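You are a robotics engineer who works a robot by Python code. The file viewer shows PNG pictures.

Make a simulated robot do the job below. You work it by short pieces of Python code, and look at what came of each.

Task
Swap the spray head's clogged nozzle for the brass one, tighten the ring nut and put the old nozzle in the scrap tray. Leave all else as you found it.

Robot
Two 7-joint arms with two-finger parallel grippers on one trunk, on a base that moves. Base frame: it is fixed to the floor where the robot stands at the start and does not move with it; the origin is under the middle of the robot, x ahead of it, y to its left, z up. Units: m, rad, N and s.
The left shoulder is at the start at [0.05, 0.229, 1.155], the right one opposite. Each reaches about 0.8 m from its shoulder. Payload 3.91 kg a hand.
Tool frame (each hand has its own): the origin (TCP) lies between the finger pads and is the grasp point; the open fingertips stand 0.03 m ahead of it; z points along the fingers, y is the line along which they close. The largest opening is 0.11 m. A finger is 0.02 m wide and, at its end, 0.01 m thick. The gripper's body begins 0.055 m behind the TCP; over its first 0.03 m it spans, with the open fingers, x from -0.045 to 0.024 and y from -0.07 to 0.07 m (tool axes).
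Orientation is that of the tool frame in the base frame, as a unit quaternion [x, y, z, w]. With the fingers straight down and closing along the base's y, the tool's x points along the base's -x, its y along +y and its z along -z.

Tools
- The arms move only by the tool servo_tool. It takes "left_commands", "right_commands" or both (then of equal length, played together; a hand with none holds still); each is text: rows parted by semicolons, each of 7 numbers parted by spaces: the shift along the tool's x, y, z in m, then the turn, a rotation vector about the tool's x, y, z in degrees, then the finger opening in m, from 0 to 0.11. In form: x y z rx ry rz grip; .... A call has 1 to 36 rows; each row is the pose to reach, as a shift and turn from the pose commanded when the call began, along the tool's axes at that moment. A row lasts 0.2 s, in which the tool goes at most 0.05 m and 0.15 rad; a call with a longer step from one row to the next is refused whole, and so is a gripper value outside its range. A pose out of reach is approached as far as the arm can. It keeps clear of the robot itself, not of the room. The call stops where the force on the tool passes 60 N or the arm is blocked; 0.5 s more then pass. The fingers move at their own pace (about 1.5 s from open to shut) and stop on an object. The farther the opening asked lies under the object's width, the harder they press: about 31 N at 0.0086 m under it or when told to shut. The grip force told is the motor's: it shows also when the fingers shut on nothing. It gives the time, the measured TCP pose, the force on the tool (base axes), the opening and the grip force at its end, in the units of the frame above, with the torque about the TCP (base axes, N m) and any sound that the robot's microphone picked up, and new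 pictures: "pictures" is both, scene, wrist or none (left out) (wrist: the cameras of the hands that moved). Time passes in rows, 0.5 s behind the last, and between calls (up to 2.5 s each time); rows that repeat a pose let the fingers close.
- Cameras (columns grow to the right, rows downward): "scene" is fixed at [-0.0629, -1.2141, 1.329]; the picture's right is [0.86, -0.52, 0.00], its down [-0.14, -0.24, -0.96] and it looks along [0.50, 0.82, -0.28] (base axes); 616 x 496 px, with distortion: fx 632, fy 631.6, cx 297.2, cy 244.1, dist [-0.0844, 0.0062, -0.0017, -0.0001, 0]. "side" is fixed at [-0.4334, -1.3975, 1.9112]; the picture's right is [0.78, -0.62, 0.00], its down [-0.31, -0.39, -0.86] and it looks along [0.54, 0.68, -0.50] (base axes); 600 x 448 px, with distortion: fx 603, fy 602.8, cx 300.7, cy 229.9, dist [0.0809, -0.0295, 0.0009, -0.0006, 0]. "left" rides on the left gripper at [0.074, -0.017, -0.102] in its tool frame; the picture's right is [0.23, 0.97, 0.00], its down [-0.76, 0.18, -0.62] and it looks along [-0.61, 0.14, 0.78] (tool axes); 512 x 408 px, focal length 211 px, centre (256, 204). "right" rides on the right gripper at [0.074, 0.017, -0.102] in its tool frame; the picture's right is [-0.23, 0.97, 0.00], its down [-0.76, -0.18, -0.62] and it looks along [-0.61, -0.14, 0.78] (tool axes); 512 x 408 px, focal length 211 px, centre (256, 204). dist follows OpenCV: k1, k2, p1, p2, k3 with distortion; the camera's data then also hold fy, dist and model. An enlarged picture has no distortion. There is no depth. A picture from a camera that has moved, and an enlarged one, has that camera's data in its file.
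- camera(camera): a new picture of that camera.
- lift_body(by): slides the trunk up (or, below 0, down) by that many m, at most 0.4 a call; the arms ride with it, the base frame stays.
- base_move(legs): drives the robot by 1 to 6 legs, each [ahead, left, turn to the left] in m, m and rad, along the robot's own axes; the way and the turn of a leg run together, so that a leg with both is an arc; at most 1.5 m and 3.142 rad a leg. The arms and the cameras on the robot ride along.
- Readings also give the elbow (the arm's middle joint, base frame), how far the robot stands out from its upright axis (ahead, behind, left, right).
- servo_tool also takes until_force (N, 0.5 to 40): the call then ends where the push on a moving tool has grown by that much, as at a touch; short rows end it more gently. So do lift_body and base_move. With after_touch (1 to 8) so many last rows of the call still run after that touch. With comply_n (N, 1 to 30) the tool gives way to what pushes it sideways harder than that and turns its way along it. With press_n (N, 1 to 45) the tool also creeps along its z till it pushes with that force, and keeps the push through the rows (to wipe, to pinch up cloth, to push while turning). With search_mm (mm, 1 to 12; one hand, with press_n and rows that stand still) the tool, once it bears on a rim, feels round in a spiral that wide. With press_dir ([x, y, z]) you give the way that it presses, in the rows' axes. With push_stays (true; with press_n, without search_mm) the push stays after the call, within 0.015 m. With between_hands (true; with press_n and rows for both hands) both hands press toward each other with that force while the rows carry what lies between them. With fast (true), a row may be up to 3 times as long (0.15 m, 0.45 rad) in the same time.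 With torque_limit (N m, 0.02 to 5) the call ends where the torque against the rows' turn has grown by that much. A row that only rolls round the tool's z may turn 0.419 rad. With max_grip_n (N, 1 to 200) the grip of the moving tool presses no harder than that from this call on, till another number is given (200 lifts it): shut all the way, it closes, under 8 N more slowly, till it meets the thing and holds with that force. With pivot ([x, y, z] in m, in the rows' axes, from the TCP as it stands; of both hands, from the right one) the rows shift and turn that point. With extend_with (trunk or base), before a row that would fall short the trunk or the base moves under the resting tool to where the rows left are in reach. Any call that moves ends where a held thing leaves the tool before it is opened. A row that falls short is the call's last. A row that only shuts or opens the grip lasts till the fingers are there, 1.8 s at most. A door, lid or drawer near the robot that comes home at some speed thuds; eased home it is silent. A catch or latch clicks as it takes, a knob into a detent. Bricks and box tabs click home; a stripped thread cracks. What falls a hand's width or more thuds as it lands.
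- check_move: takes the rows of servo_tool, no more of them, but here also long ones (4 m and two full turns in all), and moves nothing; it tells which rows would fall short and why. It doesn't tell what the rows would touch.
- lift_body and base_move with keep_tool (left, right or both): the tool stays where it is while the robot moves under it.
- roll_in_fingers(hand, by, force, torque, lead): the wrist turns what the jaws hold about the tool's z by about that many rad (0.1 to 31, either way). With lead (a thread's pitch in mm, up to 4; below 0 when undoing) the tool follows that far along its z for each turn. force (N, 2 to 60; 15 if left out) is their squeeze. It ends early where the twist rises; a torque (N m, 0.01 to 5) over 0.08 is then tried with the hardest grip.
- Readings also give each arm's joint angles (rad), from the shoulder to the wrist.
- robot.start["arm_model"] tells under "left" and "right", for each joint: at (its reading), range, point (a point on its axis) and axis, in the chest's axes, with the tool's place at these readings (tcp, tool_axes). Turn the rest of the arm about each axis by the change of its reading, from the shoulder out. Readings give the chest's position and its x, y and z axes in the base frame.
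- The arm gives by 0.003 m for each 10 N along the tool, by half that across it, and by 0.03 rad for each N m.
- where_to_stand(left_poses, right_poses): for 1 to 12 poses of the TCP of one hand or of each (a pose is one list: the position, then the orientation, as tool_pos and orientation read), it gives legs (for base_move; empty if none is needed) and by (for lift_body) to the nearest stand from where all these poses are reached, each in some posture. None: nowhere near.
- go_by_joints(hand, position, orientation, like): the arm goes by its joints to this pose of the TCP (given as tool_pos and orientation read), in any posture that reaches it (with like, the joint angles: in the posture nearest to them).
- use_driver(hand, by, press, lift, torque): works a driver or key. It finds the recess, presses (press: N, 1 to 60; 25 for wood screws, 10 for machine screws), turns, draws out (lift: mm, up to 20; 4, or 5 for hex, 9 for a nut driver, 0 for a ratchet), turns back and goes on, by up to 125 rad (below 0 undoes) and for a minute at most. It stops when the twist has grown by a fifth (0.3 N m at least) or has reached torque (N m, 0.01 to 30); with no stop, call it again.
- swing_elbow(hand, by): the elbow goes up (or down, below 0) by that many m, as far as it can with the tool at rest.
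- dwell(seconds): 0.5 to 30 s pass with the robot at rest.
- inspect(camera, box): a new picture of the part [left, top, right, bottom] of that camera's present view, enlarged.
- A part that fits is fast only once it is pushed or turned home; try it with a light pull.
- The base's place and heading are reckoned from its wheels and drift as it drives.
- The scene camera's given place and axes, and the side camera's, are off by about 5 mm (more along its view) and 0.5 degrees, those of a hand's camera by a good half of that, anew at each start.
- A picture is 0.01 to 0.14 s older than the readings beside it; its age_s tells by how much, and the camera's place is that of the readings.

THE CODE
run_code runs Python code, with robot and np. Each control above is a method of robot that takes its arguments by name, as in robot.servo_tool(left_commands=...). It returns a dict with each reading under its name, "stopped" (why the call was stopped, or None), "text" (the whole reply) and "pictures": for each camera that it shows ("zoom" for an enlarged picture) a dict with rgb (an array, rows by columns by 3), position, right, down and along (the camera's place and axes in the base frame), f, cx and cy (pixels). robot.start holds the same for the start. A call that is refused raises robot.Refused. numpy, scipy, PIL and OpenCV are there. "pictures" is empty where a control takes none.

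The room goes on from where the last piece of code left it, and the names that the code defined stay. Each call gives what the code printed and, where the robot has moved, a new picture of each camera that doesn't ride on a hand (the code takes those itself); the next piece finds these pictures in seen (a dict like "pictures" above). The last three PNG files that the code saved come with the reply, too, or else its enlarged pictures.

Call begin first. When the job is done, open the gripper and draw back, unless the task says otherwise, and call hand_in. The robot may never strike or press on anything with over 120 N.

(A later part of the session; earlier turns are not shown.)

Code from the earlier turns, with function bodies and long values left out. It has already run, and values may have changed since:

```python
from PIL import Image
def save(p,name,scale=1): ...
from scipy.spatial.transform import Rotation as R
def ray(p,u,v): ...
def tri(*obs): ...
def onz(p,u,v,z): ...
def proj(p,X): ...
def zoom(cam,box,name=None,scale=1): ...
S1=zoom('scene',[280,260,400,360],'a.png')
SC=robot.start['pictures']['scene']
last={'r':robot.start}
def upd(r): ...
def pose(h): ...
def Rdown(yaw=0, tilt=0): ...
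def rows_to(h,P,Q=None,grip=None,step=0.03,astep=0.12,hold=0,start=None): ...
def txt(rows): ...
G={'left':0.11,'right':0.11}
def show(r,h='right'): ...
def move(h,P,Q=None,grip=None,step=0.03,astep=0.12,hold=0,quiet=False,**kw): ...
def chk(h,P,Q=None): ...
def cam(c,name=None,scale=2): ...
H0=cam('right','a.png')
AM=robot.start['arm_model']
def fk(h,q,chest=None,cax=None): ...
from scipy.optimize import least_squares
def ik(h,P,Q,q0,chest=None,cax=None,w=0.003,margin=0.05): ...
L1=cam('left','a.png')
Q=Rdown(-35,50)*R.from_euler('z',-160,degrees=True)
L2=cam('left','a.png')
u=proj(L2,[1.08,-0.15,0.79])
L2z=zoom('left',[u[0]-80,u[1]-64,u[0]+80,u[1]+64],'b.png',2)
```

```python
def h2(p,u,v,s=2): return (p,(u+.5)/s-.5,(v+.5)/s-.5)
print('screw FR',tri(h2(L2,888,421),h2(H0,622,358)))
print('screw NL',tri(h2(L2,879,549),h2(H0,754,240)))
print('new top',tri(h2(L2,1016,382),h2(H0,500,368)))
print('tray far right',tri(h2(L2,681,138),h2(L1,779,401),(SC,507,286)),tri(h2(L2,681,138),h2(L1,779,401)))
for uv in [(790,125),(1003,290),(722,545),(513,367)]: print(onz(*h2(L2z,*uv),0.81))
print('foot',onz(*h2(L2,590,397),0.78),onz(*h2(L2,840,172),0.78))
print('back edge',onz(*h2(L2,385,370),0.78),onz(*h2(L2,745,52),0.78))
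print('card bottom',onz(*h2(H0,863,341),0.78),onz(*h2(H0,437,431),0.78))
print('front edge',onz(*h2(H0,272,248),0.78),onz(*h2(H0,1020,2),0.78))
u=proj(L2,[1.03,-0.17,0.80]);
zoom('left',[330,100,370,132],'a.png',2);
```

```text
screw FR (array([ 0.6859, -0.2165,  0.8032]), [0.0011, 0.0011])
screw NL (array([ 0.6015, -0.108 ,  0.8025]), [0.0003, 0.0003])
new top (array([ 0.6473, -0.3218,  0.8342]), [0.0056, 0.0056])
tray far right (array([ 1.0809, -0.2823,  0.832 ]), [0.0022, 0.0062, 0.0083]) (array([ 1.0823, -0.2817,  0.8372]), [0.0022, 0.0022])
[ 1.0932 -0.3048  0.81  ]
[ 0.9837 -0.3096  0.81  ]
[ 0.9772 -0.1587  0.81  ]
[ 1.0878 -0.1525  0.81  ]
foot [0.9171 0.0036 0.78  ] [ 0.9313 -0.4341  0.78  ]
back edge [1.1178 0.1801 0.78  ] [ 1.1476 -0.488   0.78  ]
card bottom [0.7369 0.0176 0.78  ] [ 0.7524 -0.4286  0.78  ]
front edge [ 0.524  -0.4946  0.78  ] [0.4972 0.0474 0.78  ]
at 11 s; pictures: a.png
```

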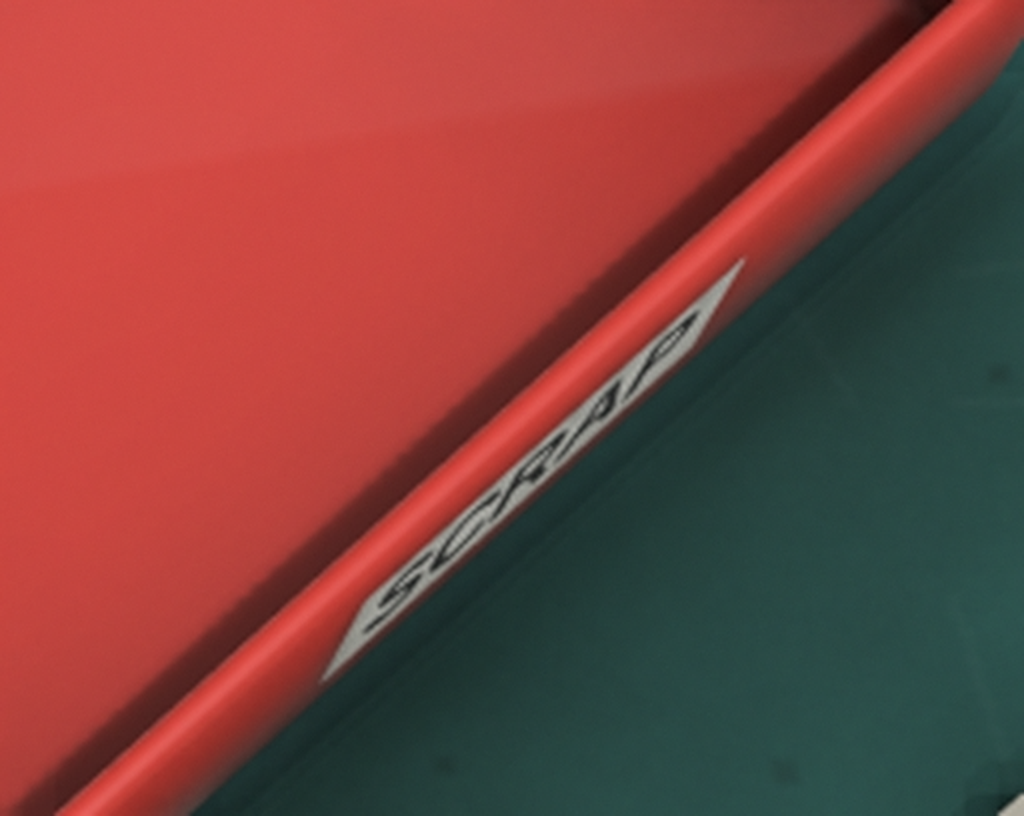

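```python
move('left',[0.70,0.17,1.18],Rdown(0,45)*R.from_euler('z',-90,degrees=True))
move('left',[0.58,0.17,1.08],Rdown(0,0))
rng=np.random.default_rng(0)
def sols(h,P,Q,n=25,**kw):
    rg=np.array(AM[h]['range']);out=[]
    for i in range(n):
        q,e=ik(h,np.array(P),Q,rng.uniform(rg[:,0],rg[:,1]),w=0.001,**kw)
        if e<1e-3:
            out.append((float(np.min(np.minimum(q-rg[:,0],rg[:,1]-q))),q,fk(h,q,kw.get('chest'),kw.get('cax'))[2][3]))
    out.sort(key=lambda x:-x[0]); return out
for m,q,e in sols('right',[0.644,-0.162,0.89],Rdown(3))[:12]: print(round(m,2),q.round(2),e.round(2))
```

```text
t 13.5 stop None pos [0.6986, 0.1702, 1.1786] yaw 90.3 zax [ 0.711  0.003 -0.703] F [0.2, -0.1, -0.4] T [0.01, 0.03, 0.02] w 0.1102 gf 0.0
t 17.0 stop None pos [0.5814, 0.1688, 1.0787] yaw -0.1 zax [-0.008  0.    -1.   ] F [1.4, -0.5, -0.4] T [0.02, -0.02, 0.0] w 0.1102 gf 0.0
0.61 [ 1.68  0.58 -1.96  1.58 -1.48  1.24 -2.23] [ 0.47 -0.38  1.18]
0.52 [ 1.4   0.62 -1.56  1.58 -1.71  1.48 -2.24] [ 0.46 -0.39  1.11]
0.4 [ 1.25  0.61 -1.35  1.58 -1.83  1.6  -2.26] [ 0.45 -0.39  1.08]
0.26 [ 1.08  0.56 -1.11  1.58  1.16 -1.75  0.83] [ 0.44 -0.38  1.03]
0.2 [ 1.02  0.53 -1.01  1.58  1.09 -1.81  0.8 ] [ 0.44 -0.37  1.02]
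0.1 [ 0.91  0.46 -0.83  1.58  0.95 -1.91  0.73] [ 0.43 -0.35  0.99]
0.07 [ 0.89  0.44 -0.8   1.58 -2.22  1.93 -2.43] [ 0.43 -0.35  0.98]
0.05 [ 0.87  0.42 -0.76  1.58  0.88 -1.96  0.69] [ 0.43 -0.34  0.98]
0.05 [ 0.87  0.42 -0.76  1.58  0.88 -1.96  0.69] [ 0.43 -0.34  0.98]
0.05 [ 0.87  0.42 -0.76  1.58  0.88 -1.96  0.69] [ 0.43 -0.34  0.98]
0.05 [ 0.87  0.42 -0.76  1.58  0.88 -1.96  0.69] [ 0.43 -0.34  0.98]
at 17 s; pictures: scene, side
```

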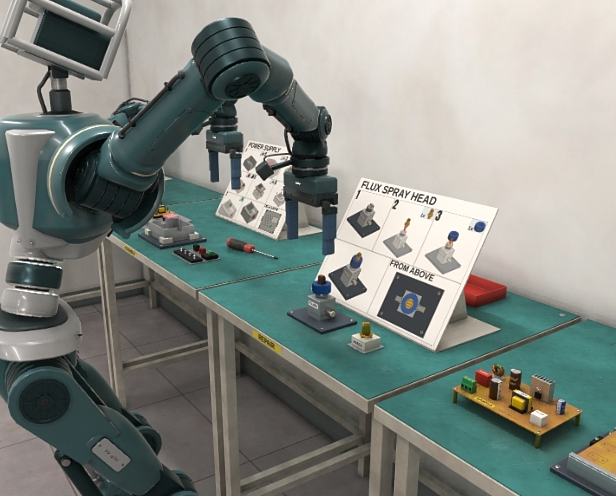

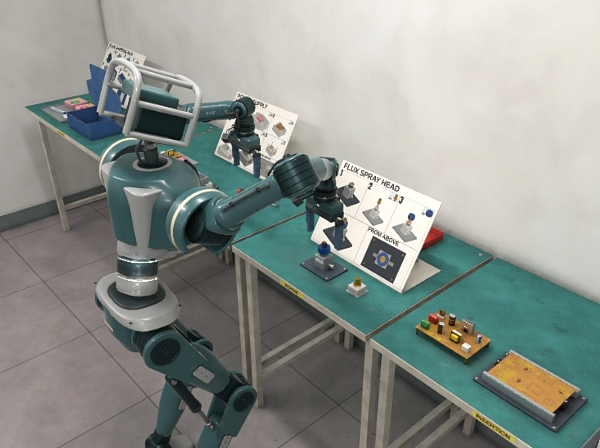

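```python
q,e=ik('right',np.array([0.55,-0.27,1.06]),Rdown(0),np.array([1.75,0.6,-1.7,1.9,-1.5,1.5,-2.2]));print(q,e)
q0=np.array(last['r']['right_joint angles'])
for s in np.linspace(0,1,9): print(fk('right',q0+(q-q0)*s)[0].round(3))
r=upd(robot.go_by_joints(hand='right',position=[0.55,-0.27,1.06],orientation=Rdown(0).as_quat().tolist(),like=q.tolist()));show(r);print(r['right_joint angles'])
```

```text
[ 1.89045021  1.0760551  -1.63797269  1.98017433 -1.34526372  1.70646142
 -2.23070042] 2.09392083955531e-05
[ 0.534 -0.286  1.044]
[ 0.52  -0.356  1.065]
[ 0.501 -0.397  1.064]
[ 0.49  -0.407  1.047]
[ 0.494 -0.39   1.028]
[ 0.508 -0.357  1.019]
[ 0.524 -0.318  1.021]
[ 0.538 -0.286  1.035]
[ 0.55 -0.27  1.06]
t 21.8 stop None pos [0.5502, -0.2689, 1.0592] yaw 0.2 zax [ 0.002  0.    -1.   ] F [-0.3, -0.5, -0.4] T [0.0, -0.01, 0.0] w 0.11 gf 0.1
[1.827, 1.08, -1.567, 1.988, -1.367, 1.728, -2.224]
at 22 s; pictures: scene, side
```

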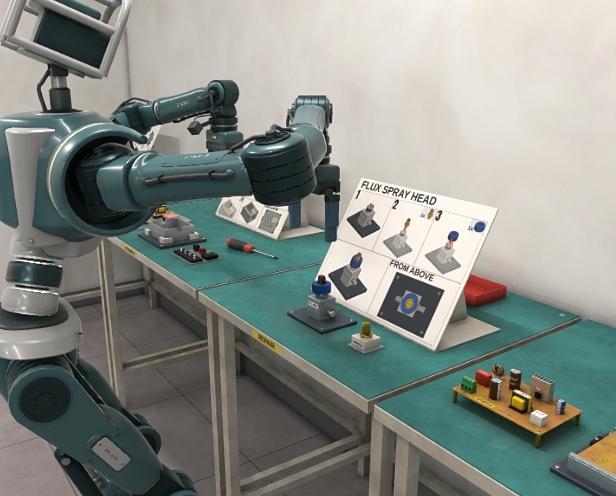

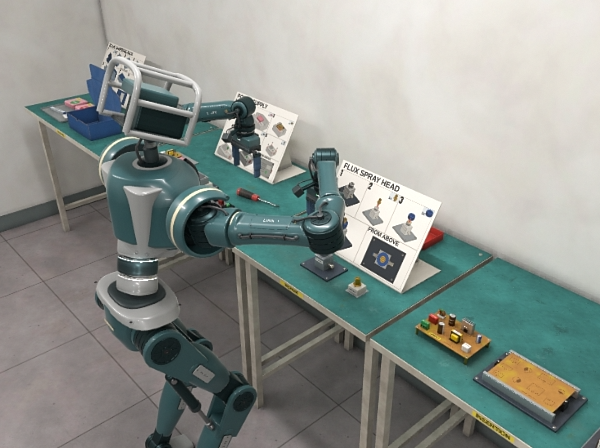

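```python
move('right',[0.644,-0.162,0.98],Rdown(3),hold=2)
def look(c,X,half=43,name='a.png',scale=2):
    p=cam(c); u=proj(p,X); w=p['rgb'].shape[1]; h=p['rgb'].shape[0]
    hw=half; hh=half*h/w
    u=np.clip(u,[hw,hh],[w-hw,h-hh])
    return zoom(c,[round(u[0]-hw),round(u[1]-hh),round(u[0]+hw),round(u[1]+hh)],name,scale)
A0=cam('right','b.png')
A1=look('right',[0.644,-0.162,0.86],60)
```

```text
t 23.5 stop None pos [0.6424, -0.1659, 0.9807] yaw 2.9 zax [-0.002 -0.002 -1.   ] F [0.0, -0.6, -0.9] T [0.0, -0.04, 0.04] w 0.11 gf 0.1
at 23 s; pictures: scene, side, b.png, a.png
```

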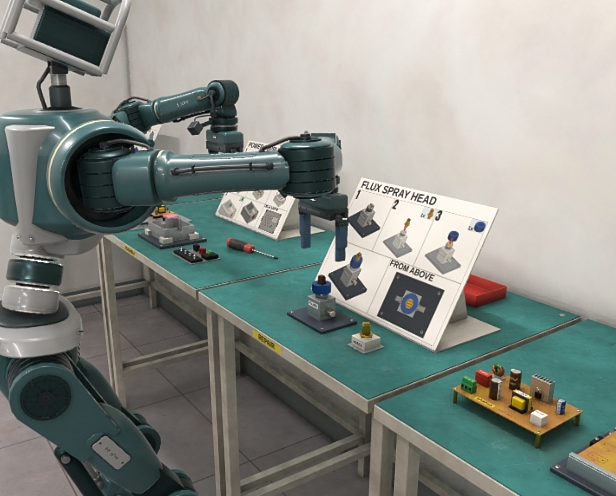

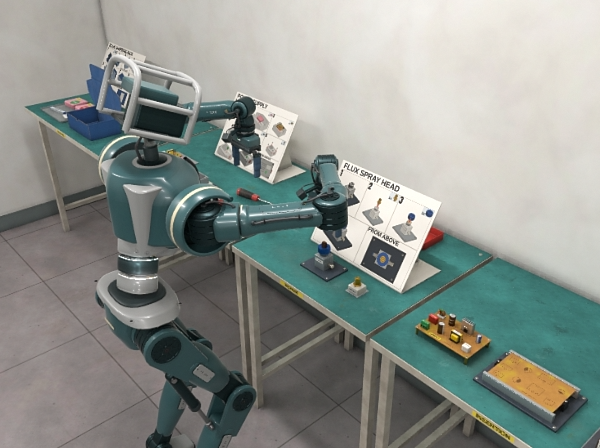

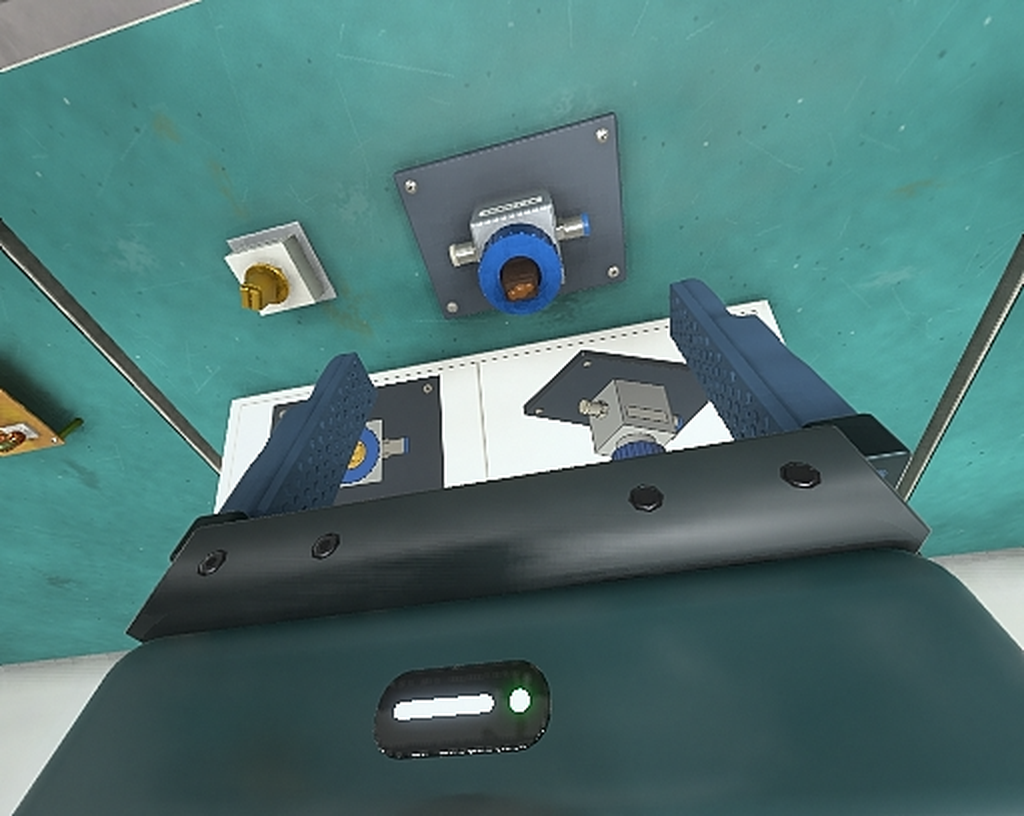

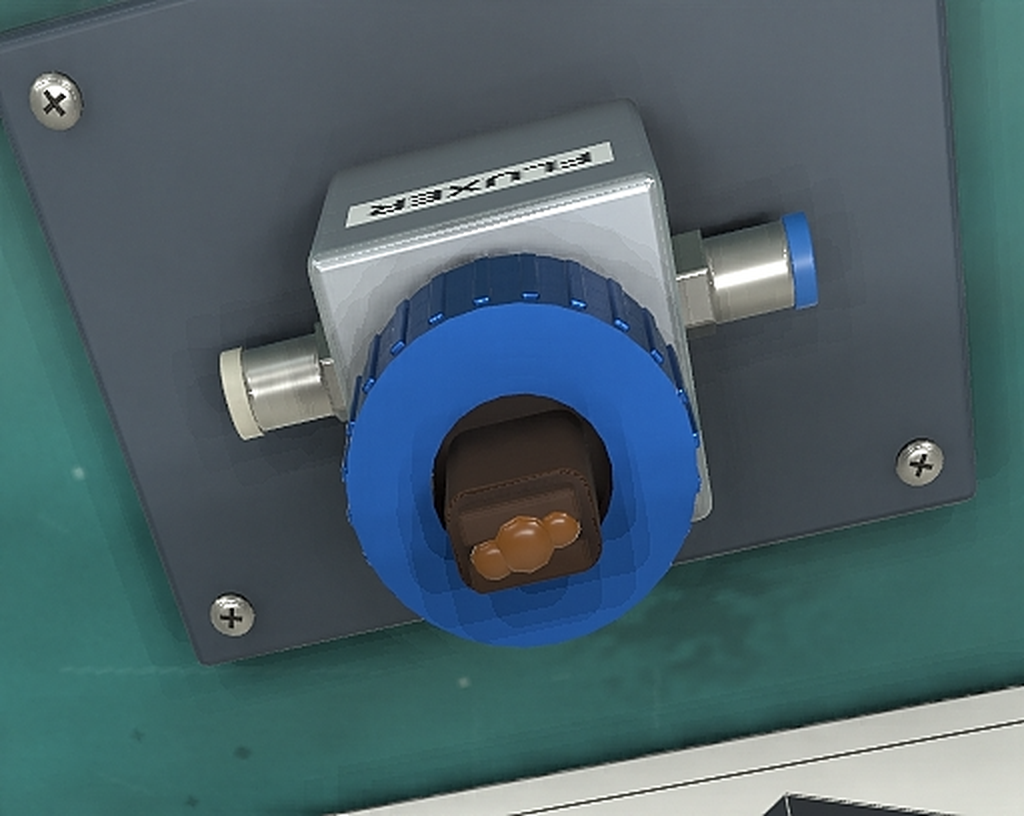

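```python
CMD={'right':pose('right'),'left':pose('left')}
RES={'right':[],'left':[]}
def mv(h,P=None,Q=None,grip=None,step=0.03,astep=0.12,hold=1,quiet=False,**kw):
    p,q=CMD[h]
    P=p if P is None else np.array(P,float); Q=q if Q is None else Q
    rows=rows_to(h,P,Q,grip,step,astep,hold,start=(p,q))
    assert len(rows)<=36,len(rows)
    if grip is not None: G[h]=grip
    r=upd(robot.servo_tool(**{h+'_commands':txt(rows)},**kw))
    pm,qm=pose(h)
    if r['stopped'] is None:
        CMD[h]=(P,Q); RES[h].append(np.r_[pm-P,(qm*Q.inv()).as_rotvec()])
    else: CMD[h]=(pm,qm)
    if not quiet:
        show(r,h); print('    res mm/mrad',(np.r_[pm-P,(qm*Q.inv()).as_rotvec()]*1000).round(1))
    return r
V=[]
for yaw,z in [(3,0.95),(-42,0.95),(-87,0.95),(-132,0.95),(-177,0.95)]:
    r=mv('right',[0.644,-0.162,z],Rdown(yaw),hold=3)
    p=look('right',[0.644,-0.162,0.84],75,None)
    V.append(dict(p=p,pose=pose('right'),cmd=CMD['right'],q=r['right_joint angles'],chest=r['chest position'],r=r))
    print(r['right_joint angles'],r['chest position'])
Image.fromarray(np.vstack([np.hstack([V[0]['p']['rgb'],V[1]['p']['rgb'],V[2]['p']['rgb']]),np.hstack([V[3]['p']['rgb'],V[4]['p']['rgb'],V[4]['p']['rgb']*0])])).save('a.png')
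```

```text
t 24.5 stop None pos [0.6452, -0.1602, 0.9488] yaw 2.9 zax [-0.002 -0.002 -1.   ] F [0.3, 0.1, 0.8] T [-0.04, 0.0, 0.01] w 0.11 gf 0.1
    res mm/mrad [ 1.2  1.8 -1.2 -2.1  1.9 -2.4]
[1.588, 0.625, -1.665, 1.599, -1.559, 1.489, -2.222] [0.1485, 0.0008, 1.1615]
t 26.6 stop None pos [0.647, -0.1604, 0.9497] yaw -42.1 zax [ 0.003  0.003 -1.   ] F [-0.1, -0.3, 0.1] T [-0.01, 0.0, 0.01] w 0.11 gf 0.2
    res mm/mrad [ 3.   1.6 -0.3  3.  -3.3 -1.6]
[1.581, 0.627, -1.649, 1.6, -1.566, 1.494, -1.436] [0.1485, 0.0009, 1.1615]
t 28.7 stop None pos [0.6467, -0.1589, 0.9503] yaw -87.1 zax [-0.     0.003 -1.   ] F [-0.2, -0.6, 0.8] T [-0.01, 0.0, -0.01] w 0.11 gf 0.0
    res mm/mrad [ 2.7  3.1  0.3  2.8  0.1 -1.5]
[1.576, 0.623, -1.655, 1.599, -1.567, 1.489, -0.649] [0.1483, 0.0008, 1.1647]
t 30.8 stop None pos [0.6452, -0.1577, 0.9493] yaw -131.9 zax [ 0.003  0.003 -1.   ] F [-0.4, -1.4, -0.7] T [0.02, -0.03, -0.04] w 0.11 gf 0.0
    res mm/mrad [ 1.2  4.3 -0.7  3.5 -2.8  0.9]
[1.58, 0.623, -1.667, 1.6, -1.566, 1.478, 0.134] [0.1493, 0.0005, 1.1655]
t 32.9 stop None pos [0.6455, -0.1585, 0.9492] yaw -177.4 zax [ 0.002  0.    -1.   ] F [-0.1, 0.8, -0.7] T [0.0, 0.05, -0.01] w 0.11 gf 0.0
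    res mm/mrad [ 1.5  3.5 -0.8  0.1 -2.  -6.4]
[1.571, 0.625, -1.653, 1.6, -1.574, 1.487, 0.925] [0.1493, 0.0005, 1.1655]
at 33 s; pictures: scene, side, a.png
```

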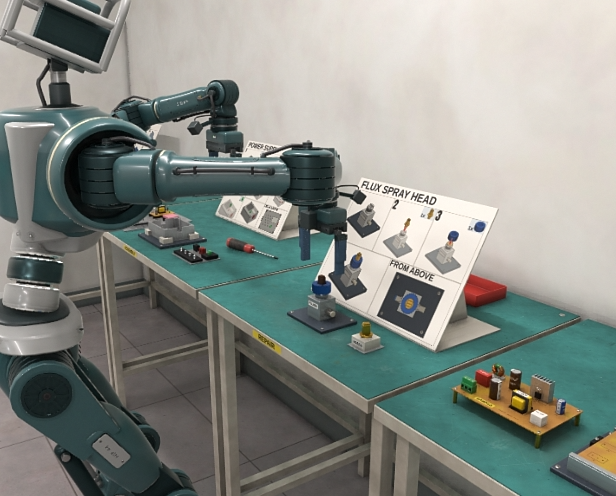

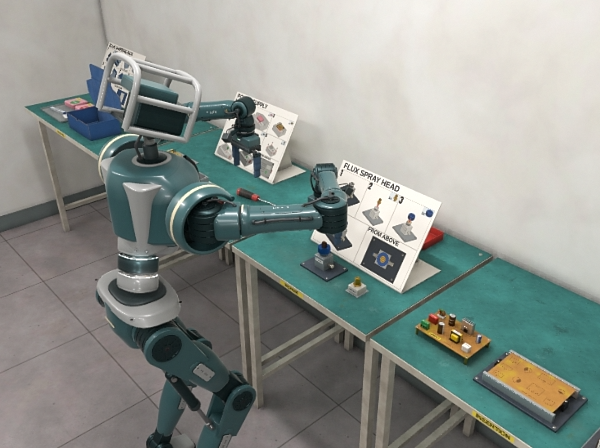

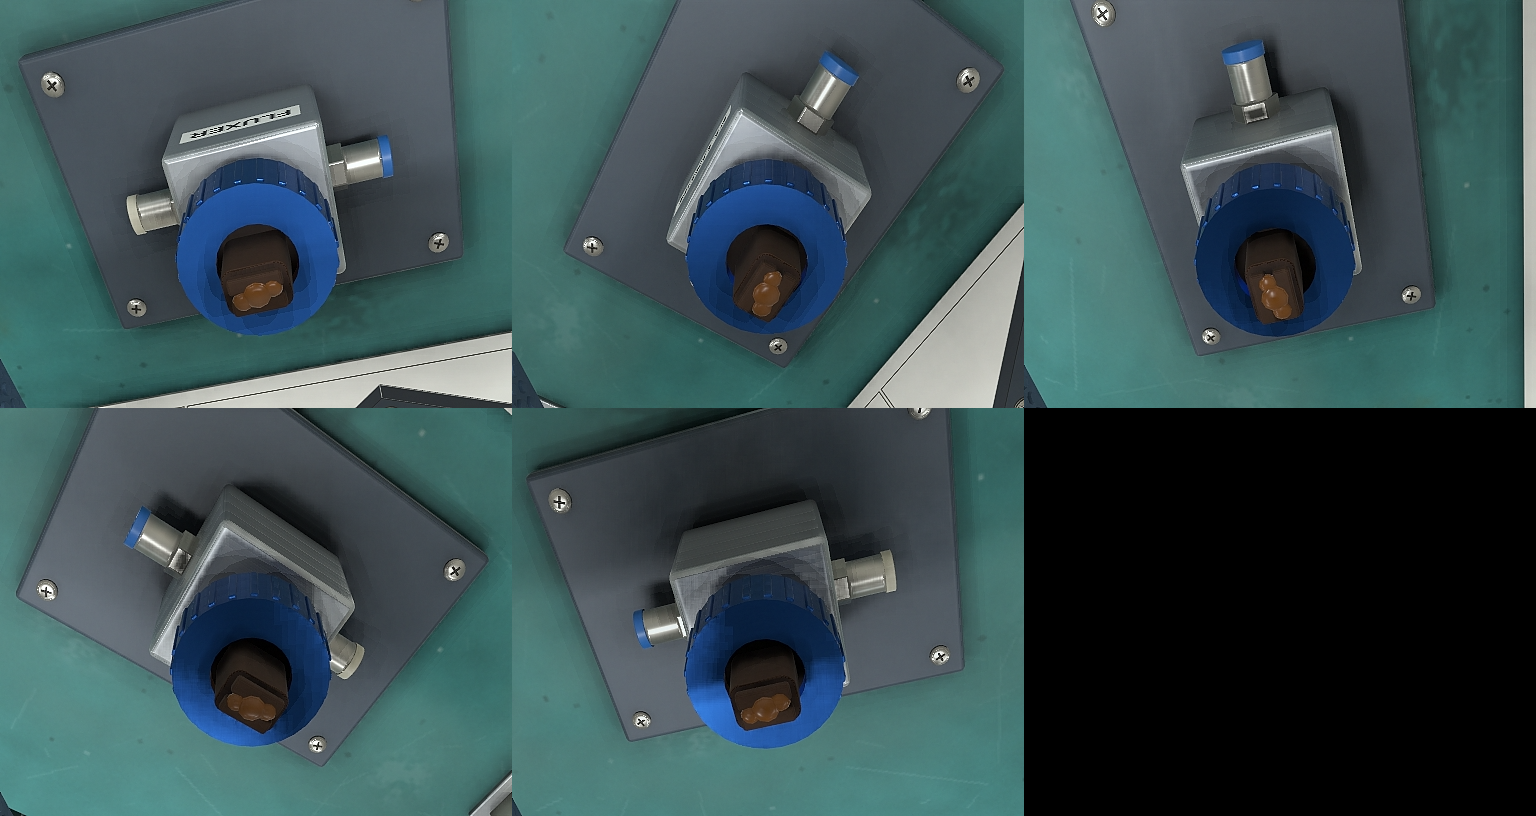

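```python
OB=[{'NR':(52,85),'FR':(136,308),'FL':(438,243),'B':(257,294)},
{'NR':(80,246),'FR':(266,346),'FL':(456,80),'B':(254,295)},
{'NL':(78,13),'NR':(186,337),'FR':(387,295),'B':(251,299)},
{'NL':(46,183),'NR':(317,337),'FR':(455,162),'B':(251,300)},
{'FL':(47,93),'NL':(130,312),'NR':(427,248),'B':(253,301)}]
for k in ['NR','FR','FL','NL','B']:
    print(k,tri(*[(v['p'],*o[k]) for v,o in zip(V,OB) if k in o]))
# nominal mount in the tool frame
def mount(p,ps):
    P,Q=ps;M=Q.as_matrix()
    return M.T@(np.array(p['position'])-P),M.T@np.array([p['right'],p['down'],p['along']]).T
for v in V: 
    t,M=mount(v['p'],v['pose']);print(t.round(4),M.round(3).ravel(),v['p']['f'],v['p']['cx'],v['p']['cy'])
print(np.mean(RES['right'],0))
```

```text
NR (array([ 0.607 , -0.2178,  0.8119]), [0.0009, 0.0005, 0.0007, 0.0003, 0.0013])
FR (array([ 0.6839, -0.2147,  0.8111]), [0.0007, 0.0002, 0.0006, 0.0006])
FL (array([ 0.6788, -0.1039,  0.8112]), [0.0007, 0.0007, 0.0013])
NL (array([ 0.602 , -0.1075,  0.8124]), [0.0008, 0.0003, 0.0009])
B (array([ 0.643 , -0.161 ,  0.9017]), [0.0003, 0.0001, 0.0005, 0.0001, 0.0007])
[ 0.0746  0.0173 -0.1025] [-0.226 -0.762 -0.607  0.974 -0.177 -0.141 -0.    -0.623  0.782] 718.9 262.8 448.1
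[ 0.0759  0.017  -0.1028] [-0.23  -0.76  -0.607  0.973 -0.179 -0.145  0.001 -0.624  0.781] 716.1 266.2 445.4
[ 0.0731  0.0147 -0.1014] [-0.228 -0.76  -0.608  0.974 -0.179 -0.142 -0.001 -0.624  0.781] 718.9 256.0 441.2
[ 0.0725  0.0174 -0.1029] [-0.227 -0.761 -0.608  0.974 -0.177 -0.142  0.001 -0.624  0.782] 718.9 245.8 441.2
[ 0.0724  0.0175 -0.1035] [-0.226 -0.763 -0.606  0.974 -0.176 -0.141  0.001 -0.622  0.783] 716.1 245.8 448.8
[ 0.00192     0.00286    -0.00054     0.00146044 -0.00122438 -0.00217223]
at 33 s; pictures: none, as the robot has not moved
```

```python
SCR={'NR':np.array([0.607,-0.2178,0.808]),'FR':np.array([0.6839,-0.2147,0.808]),'FL':np.array([0.6788,-0.1039,0.808]),'NL':np.array([0.602,-0.1075,0.808])}
CMD['right']=(CMD['right'][0]+np.mean(RES['right'],0)[:3],R.from_rotvec(np.mean(RES['right'],0)[3:])*CMD['right'][1]);RES['right']=[]
W=[];tiles=[]
for P,yaw in [([0.644,-0.23,0.95],-177),([0.644,-0.27,0.95],-87),([0.644,-0.162,1.0],-87),([0.644,-0.10,0.95],-42),([0.60,-0.162,0.95],3),([0.68,-0.23,0.95],3)]:
    r=mv('right',P,Rdown(yaw),hold=3)
    p=look('right',[0.643,-0.161,0.808],100,None)
    W.append(dict(p=p,pose=pose('right'),cmd=CMD['right'],r=r));tiles.append(p['rgb'])
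Image.fromarray(np.vstack([np.hstack(tiles[:3]),np.hstack(tiles[3:])])).save('a.png')
```

```text
t 34.2 stop None pos [0.6433, -0.2316, 0.9479] yaw -177.3 zax [-0.     0.002 -1.   ] F [0.4, 0.3, -0.3] T [-0.02, -0.01, 0.0] w 0.11 gf 0.2
    res mm/mrad [-0.7 -1.6 -2.1  2.   0.1 -4.4]
t 37.7 stop None pos [0.644, -0.2717, 0.9509] yaw -87.1 zax [-0.     0.003 -1.   ] F [-0.2, 0.2, 0.5] T [0.0, 0.01, -0.03] w 0.11 gf 0.0
    res mm/mrad [ 0.  -1.7  0.9  2.8  0.1 -1.5]
t 39.2 stop None pos [0.6422, -0.1655, 1.0021] yaw -87.2 zax [-0.     0.003 -1.   ] F [0.6, -0.4, -0.3] T [-0.02, 0.01, 0.01] w 0.11 gf 0.0
    res mm/mrad [-1.8 -3.5  2.1  2.8  0.1 -4.3]
t 41.6 stop None pos [0.6419, -0.0986, 0.9507] yaw -41.9 zax [-0.     0.004 -1.   ] F [-0.1, -0.3, -0.6] T [0.03, -0.01, 0.01] w 0.11 gf 0.1
    res mm/mrad [-2.1  1.4  0.7  4.4  0.4  1. ]
t 43.6 stop None pos [0.5988, -0.1629, 0.9519] yaw 3.0 zax [-0.     0.004 -1.   ] F [0.8, -0.4, 0.2] T [-0.03, 0.0, 0.04] w 0.11 gf 0.0
    res mm/mrad [-1.2 -0.9  1.9  4.   0.1 -0.4]
t 45.1 stop None pos [0.6773, -0.2312, 0.9501] yaw 3.0 zax [-0.002  0.004 -1.   ] F [0.6, -0.6, -0.6] T [0.01, 0.01, -0.05] w 0.11 gf 0.1
    res mm/mrad [-2.7 -1.2  0.1  3.9  2.1 -0.4]
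at 45 s; pictures: scene, side, a.png
```

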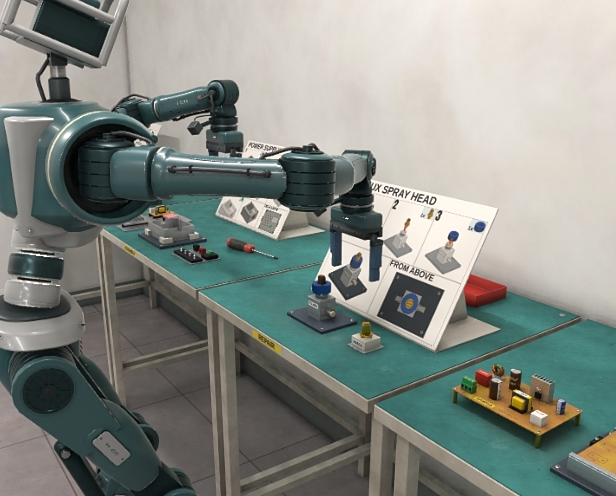

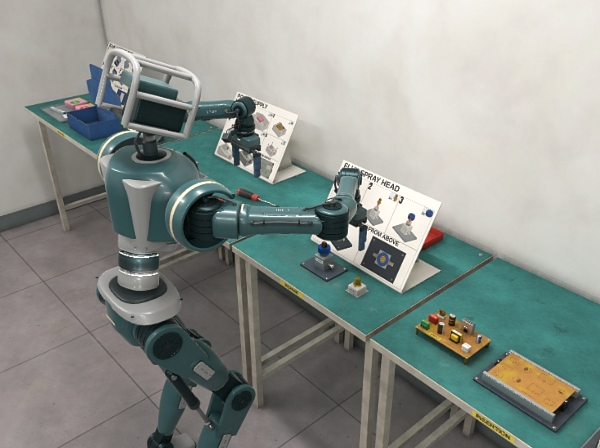

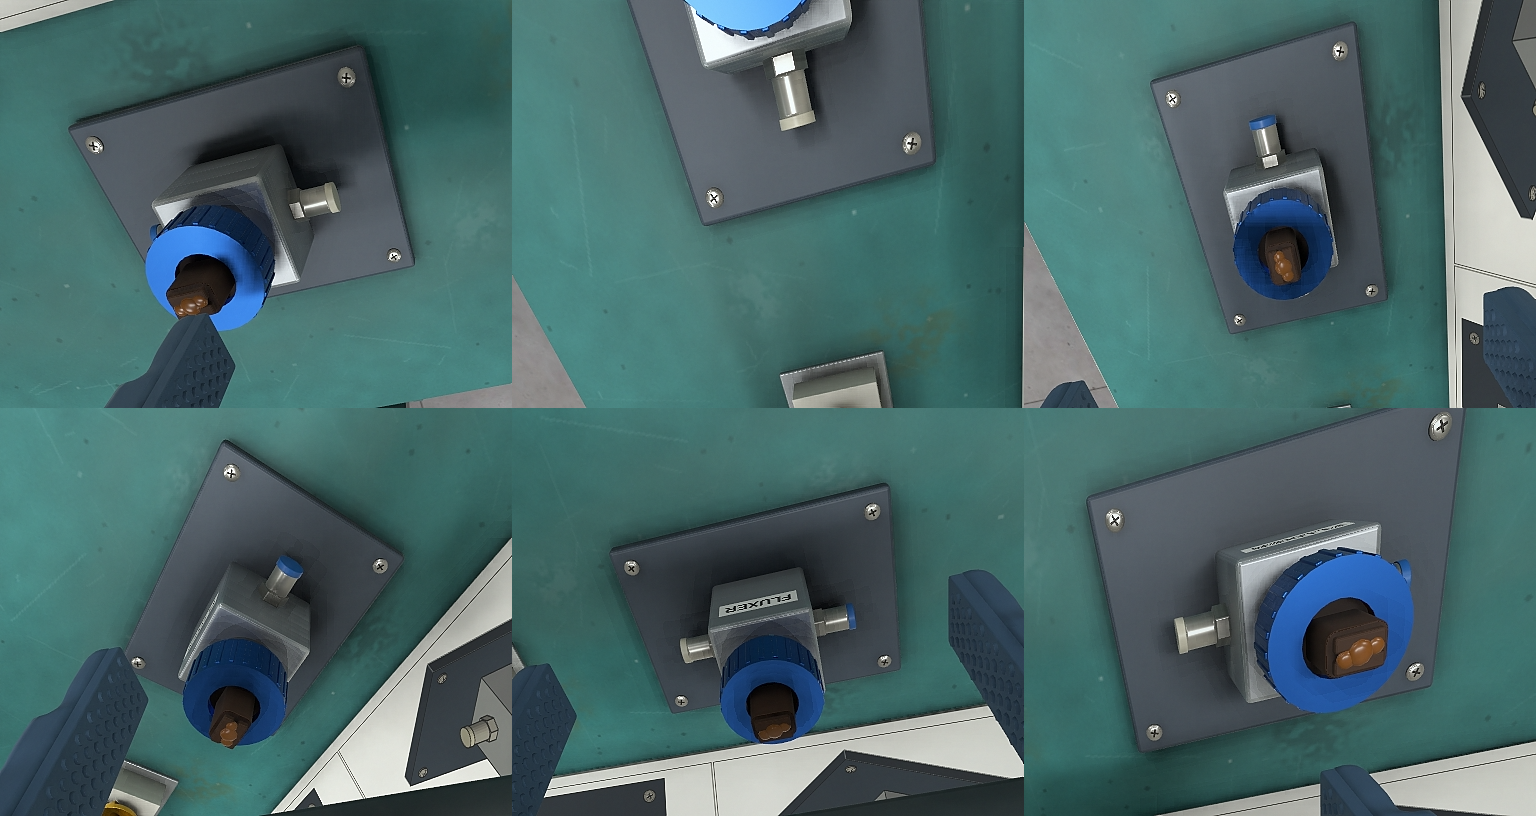

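```python
OW=[{'FL':(94,145),'FR':(347,77),'NR':(394,256),'B':(192,306)},
{'NR':(202,198),'FR':(399,143)},
{'NL':(148,99),'FL':(316,51),'NR':(215,320),'FR':(347,290),'B':(259,266)},
{'NL':(231,64),'FL':(380,158),'NR':(138,255),'B':(229,327)},
{'NR':(119,160),'NL':(360,104),'FL':(372,253),'FR':(169,293),'B':(262,325)},
{'NR':(90,112),'NL':(417,18),'FL':(391,263),'FR':(130,325),'B':(337,247)}]
ALL=[(v['p'],o) for v,o in zip(V+W,OB+OW)]
names=['NR','FR','FL','NL','B']
def corr(p,m,e=np.zeros(6)):
    M=np.array([p['right'],p['down'],p['along']]).T
    M=R.from_matrix(M).as_matrix()
    M2=R.from_rotvec(e[3:]).as_matrix()@M@R.from_rotvec(m[3:]).as_matrix()
    q=dict(p);q['position']=np.array(p['position'])+M@m[:3]+e[:3];q['right'],q['down'],q['along']=M2.T
    return q
def f(x):
    m=x[:6];X=x[6:21].reshape(5,3);E=x[21:].reshape(-1,6);out=[m[:3]/0.003,m[3:]/0.005]
    for (p,o),e in zip(ALL,E):
        q=corr(p,m,e)
        for k,uv in o.items(): out.append((proj(q,X[names.index(k)])-uv)/(0.7 if k!='B' else 2))
        out+= [e[:3]/0.0007,e[3:]/0.002]
    return np.concatenate(out)
x0=np.r_[np.zeros(6),np.array([SCR[k] for k in names[:4]]+[[0.643,-0.161,0.9]]).ravel(),np.zeros(6*len(ALL))]
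s=least_squares(f,x0,x_scale=0.001);print(s.cost,len(s.fun)-len(x0))
cov=np.linalg.inv(s.jac.T@s.jac)
print('mount',(s.x[:6]*1000).round(1),(np.sqrt(np.diag(cov))[:9]*1000).round(1));X=s.x[6:21].reshape(5,3);print(X.round(4));print((s.x[21:].reshape(-1,6)*1000).round(1))
MR=s.x[:6].copy();SCR={k:X[i] for i,k in enumerate(names[:4])};AX=X[:4].mean(0);print(AX)
d=(X[2]+X[3]-X[0]-X[1]);print(np.degrees(np.arctan2(-d[0],d[1])),np.linalg.norm(d)/2,np.linalg.norm(X[1]+X[2]-X[0]-X[3])/2)
```

```text
15.001805657187726 75
mount [-0.1 -1.2 -0.9 -1.5  4.2  0.9] [0.6 2.  2.4 2.6 2.6 3.1 0.4 0.4 3.3]
[[ 0.6075 -0.2192  0.8087]
 [ 0.6855 -0.2153  0.8085]
 [ 0.6798 -0.1035  0.8086]
 [ 0.6019 -0.1075  0.8087]
 [ 0.6438 -0.1612  0.9   ]]
[[ 0.5 -0.4  0.3 -0.6 -0.2 -0.4]
 [ 0.3 -0.5  0.3 -1.1 -0.4  0.8]
 [ 0.2  0.1  0.3  0.  -0.5  0.7]
 [-0.1 -0.  -0.3 -0.2 -0.3 -0.6]
 [ 0.3 -0.2  0.3 -0.4  0.1  0.5]
 [-0.1  0.2  0.3  0.3  0.4 -0.2]
 [ 0.2  0.4  0.1  0.8 -0.5 -0.6]
 [-0.8 -0.6  0.1 -1.4  1.7  0. ]
 [ 0.2  0.7 -0.3  1.4 -0.2  0.2]
 [-0.5  0.3 -0.4  0.6  0.7  0.2]
 [-0.3  0.1 -0.8  0.3  0.5 -0.3]]
[ 0.6436783  -0.16137728  0.80864064]
2.8860914335446592 0.1119157492295433 0.07807226667319087
at 45 s; pictures: none, as the robot has not moved
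```

```python
ts=[mount(v['p'],v['pose']) for v in V+W]
MT=np.mean([t for t,M in ts],0);MM=R.from_matrix([M for t,M in ts]).mean();print(MT,MM.as_matrix().round(4))
def tcam(p,h='right'):
    M=R.from_matrix(np.array([p['right'],p['down'],p['along']]).T)
    Q=M*MM.inv(); return np.array(p['position'])-Q.apply(MT),Q
for v in V+W:
    P,Q=tcam(v['p']);print(((P-v['cmd'][0])*1000).round(1),((Q*v['cmd'][1].inv()).as_rotvec()*1000).round(1),((P-v['pose'][0])*1000).round(1))
def fitcam(p,obs):
    def g(e): 
        q=corr(p,np.zeros(6),e)
        return np.r_[np.concatenate([proj(q,X)-uv for X,uv in obs])/0.7,e[:3]/0.02,e[3:]/0.01]
    s=least_squares(g,np.zeros(6),x_scale=0.001);print('fit',(s.x*1000).round(1),s.fun.round(1));return s.x
ES=fitcam(S1,[(SCR['NL'],(68,257)),(SCR['NR'],(219,340)),(SCR['FR'],(366,298)),(X[4],(215,76))])
def sc(p): return corr(p,np.zeros(6),ES)
S2=zoom('scene',[270,250,373,333],'a.png',2)
def onvert(p,u,v,xy):
    o,d=ray(p,u,v);n=np.r_[d[:2],0];t=((np.r_[xy[:2],0]-o)@n)/(d@n);return o+t*d
from PIL import ImageDraw
def overlay(p,circles,name,scale=2,pts=[]):
    im=Image.fromarray(p['rgb']).resize((p['rgb'].shape[1]*scale,p['rgb'].shape[0]*scale),Image.LANCZOS);dr=ImageDraw.Draw(im)
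    for c,rad in circles:
        for a in np.linspace(0,2*np.pi,49):
            u=(proj(p,np.array(c)+rad*np.array([np.cos(a),np.sin(a),0]))+.5)*scale-.5;dr.ellipse([u[0]-1,u[1]-1,u[0]+1,u[1]+1],fill=(255,0,0))
    for c in pts:
        u=(proj(p,c)+.5)*scale-.5;dr.line([u[0]-6,u[1],u[0]+6,u[1]],fill=(255,0,255));dr.line([u[0],u[1]-6,u[0],u[1]+6],fill=(255,0,255))
    im.save(name)
for k,uv in {'nut top':(215,113),'nut bot':(215,157),'body top':(215,181),'noz top':(215,78)}.items(): print(k,onvert(sc(S1),*uv,AX).round(4))
for k,uv in {'new top':(437,314),'flange top':(437,367),'flange bot':(437,375),'holder top':(437,383)}.items(): print(k,onvert(sc(S1),*uv,[0.648,-0.318]).round(4))
overlay(corr(V[0]['p'],MR),[([*AX[:2],0.883],0.02),([*AX[:2],0.883],0.01)],'b.png')
```

```text
[ 0.07352145  0.01654861 -0.10277588] [[-2.272e-01 -7.617e-01 -6.069e-01]
 [ 9.739e-01 -1.776e-01 -1.417e-01]
 [ 1.000e-04 -6.232e-01  7.821e-01]]
[ 0.1  2.6 -1.5] [-1.8  1.6 -1.5] [-1.1  0.8 -0.3]
[ 1.3  3.2 -0.2] [ 1.3 -3.3 -4.6] [-1.7  1.6  0.1]
[ 0.9  2.5 -1. ] [ 1.1 -0.4 -2.8] [-1.8 -0.6 -1.3]
[ 1.   2.9 -0.5] [ 3.5 -1.6  1.1] [-0.2 -1.4  0.2]
[ 0.5  2.4 -0.2] [ 0.7 -3.2 -5.2] [-1.  -1.1  0.6]
[-0.9 -1.7 -1.8] [-0.4 -2.6 -1.7] [-0.2 -0.1  0.3]
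[ 0.1 -1.6  1.3] [ 2.7  1.6 -1.3] [0.1 0.1 0.4]
[-0.1 -2.5  0.9] [ 3.7 -1.  -3.1] [ 1.7  1.  -1.2]
[-2.9 -0.8  0.2] [ 6.2  0.4 -0.7] [-0.8 -2.2 -0.5]
[-1.2 -1.6  1.8] [ 3.2  0.7 -0.2] [ 0.  -0.7 -0.1]
[-2.  -1.2  1.7] [ 3.6 -0.1 -0.8] [0.7 0.  1.6]
fit [ 6.4 -2.1 -2.1  7.8  3.9 -6.5] [-0.4 -0.4 -0.5 -0.2  0.7 -0.2  0.2  0.8  0.3 -0.1 -0.1  0.8  0.4 -0.7]
nut top [ 0.6437 -0.1614  0.8837]
nut bot [ 0.6437 -0.1614  0.8638]
body top [ 0.6438 -0.1614  0.8528]
noz top [ 0.6436 -0.1614  0.8994]
new top [ 0.6452 -0.3158  0.8462]
flange top [ 0.6456 -0.3161  0.8238]
flange bot [ 0.6456 -0.3162  0.8204]
holder top [ 0.6457 -0.3162  0.817 ]
at 45 s; pictures: a.png, b.png
```

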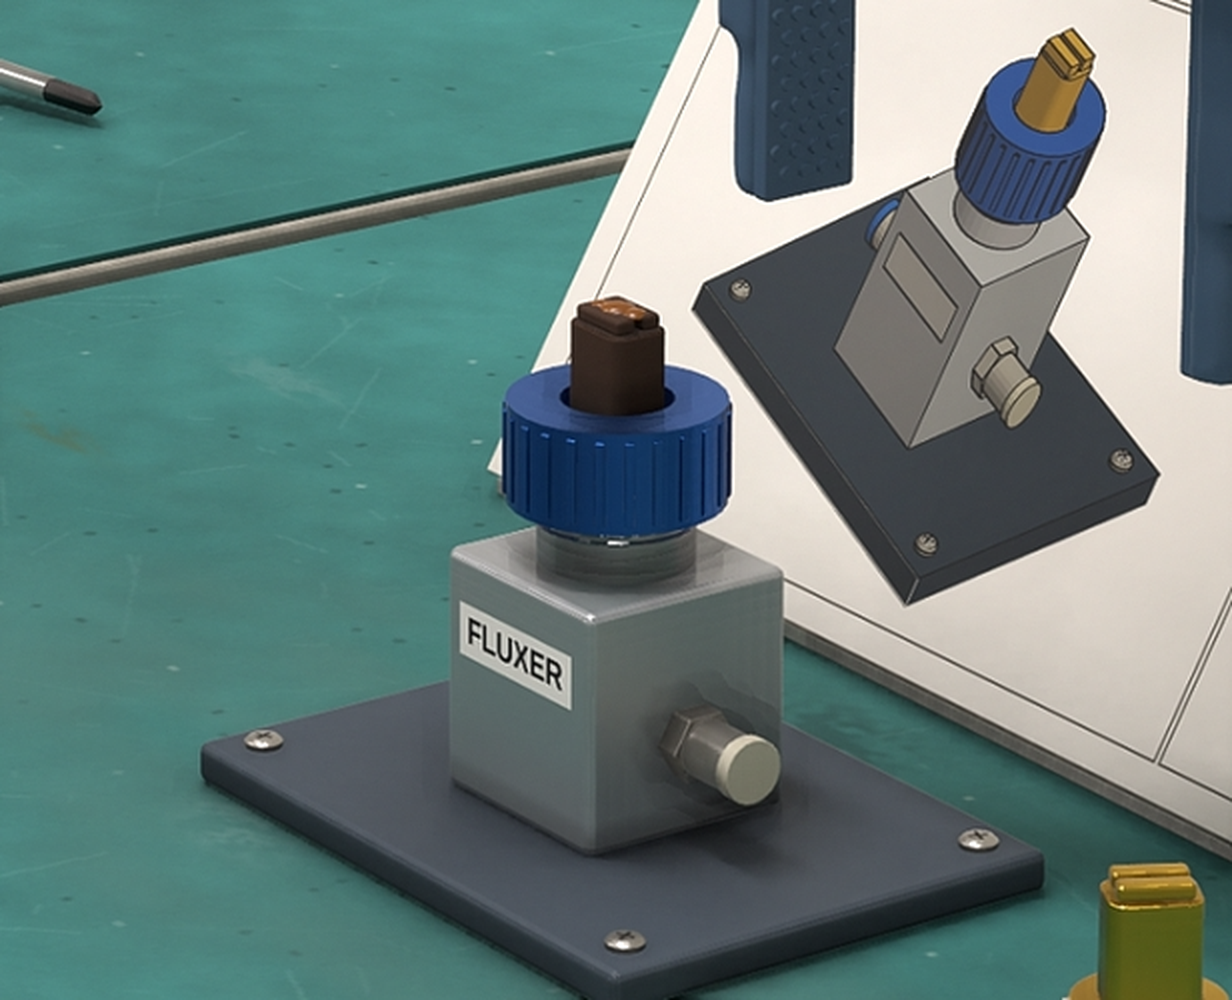

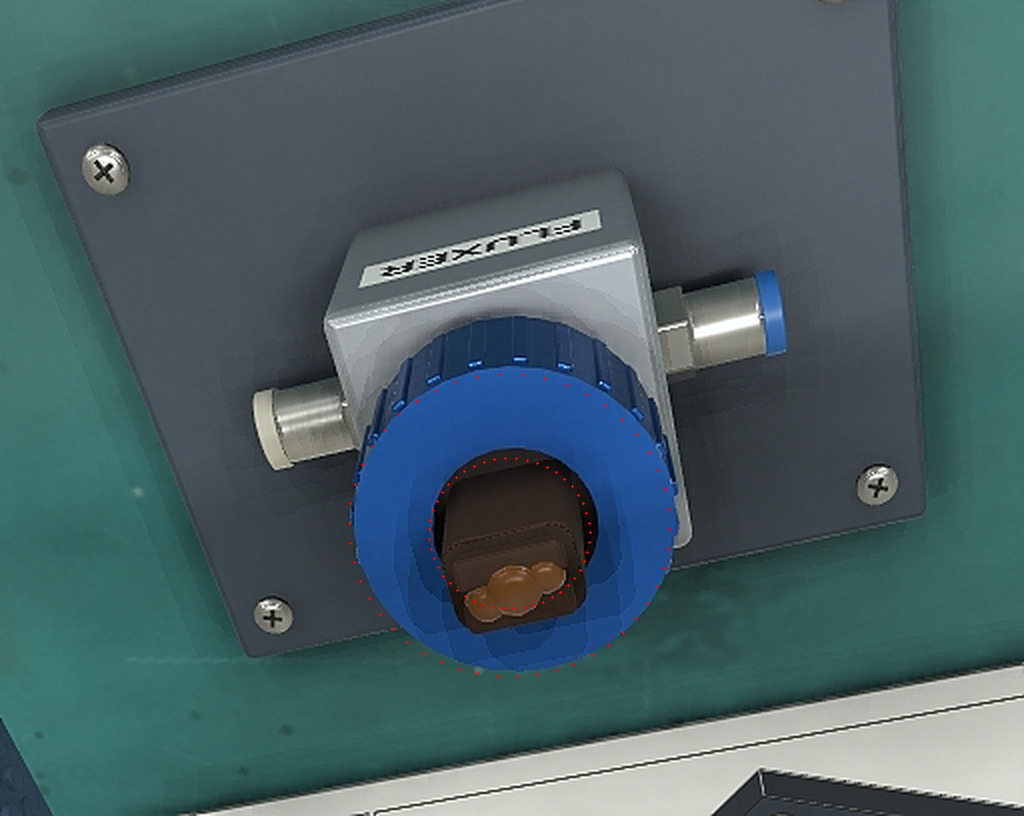

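```python
def tnow(h='right'):
    return tcam(cam(h))
def rel(h,d=(0,0,0),rot=None,**kw):
    p,q=CMD[h]
    return mv(h,p+np.array(d,float),q if rot is None else R.from_rotvec(rot)*q,**kw)
def fine(P,Q,n=2,h='right',**kw):
    for i in range(n):
        p,q=tnow(h);d=np.array(P)-p;rv=(Q*q.inv()).as_rotvec()
        if np.linalg.norm(d)<0.0005 and np.linalg.norm(rv)<0.003: break
        rel(h,d,rv,hold=3,quiet=True,**kw)
    p,q=tnow(h);print('err mm',((p-P)*1000).round(1),'mrad',((q*Q.inv()).as_rotvec()*1000).round(1))
YH=2.9
mv('right',[*AX[:2],0.95],Rdown(YH-90),grip=0.07,hold=3)
fine([*AX[:2],0.95],Rdown(YH-90))
rel('right',[0,0,-0.05],step=0.012,hold=3)
fine([*AX[:2],0.897],Rdown(YH-90))
p=look('right',[*AX[:2],0.88],90,None);overlay(corr(p,MR),[([*AX[:2],0.883],0.02)],'b.png')
p=zoom('scene',[270,240,373,323],'a.png',2)
```

```text
t 48.6 stop None pos [0.6426, -0.1619, 0.9504] yaw -87.1 zax [-0.001 -0.001 -1.   ] F [0.1, 0.0, 0.2] T [0.0, -0.02, 0.0] w 0.07 gf 0.1
    res mm/mrad [-1.1 -0.5  0.4 -1.4  1.4  0.3]
err mm [1.7 1.5 1.6] mrad [ 0.3 -0.4  1. ]
t 52.1 stop None pos [0.6461, -0.1606, 0.9018] yaw -87.1 zax [-0.001 -0.001 -1.   ] F [0.6, 0.0, -0.1] T [0.01, -0.03, 0.0] w 0.07 gf 0.1
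    res mm/mrad [ 0.8 -2.3  0.2 -1.9  4.5  1.1]
err mm [-0.1  0.6 -1.1] mrad [-0.3  0.6  0.7]
at 54 s; pictures: scene, side, b.png, a.png
```

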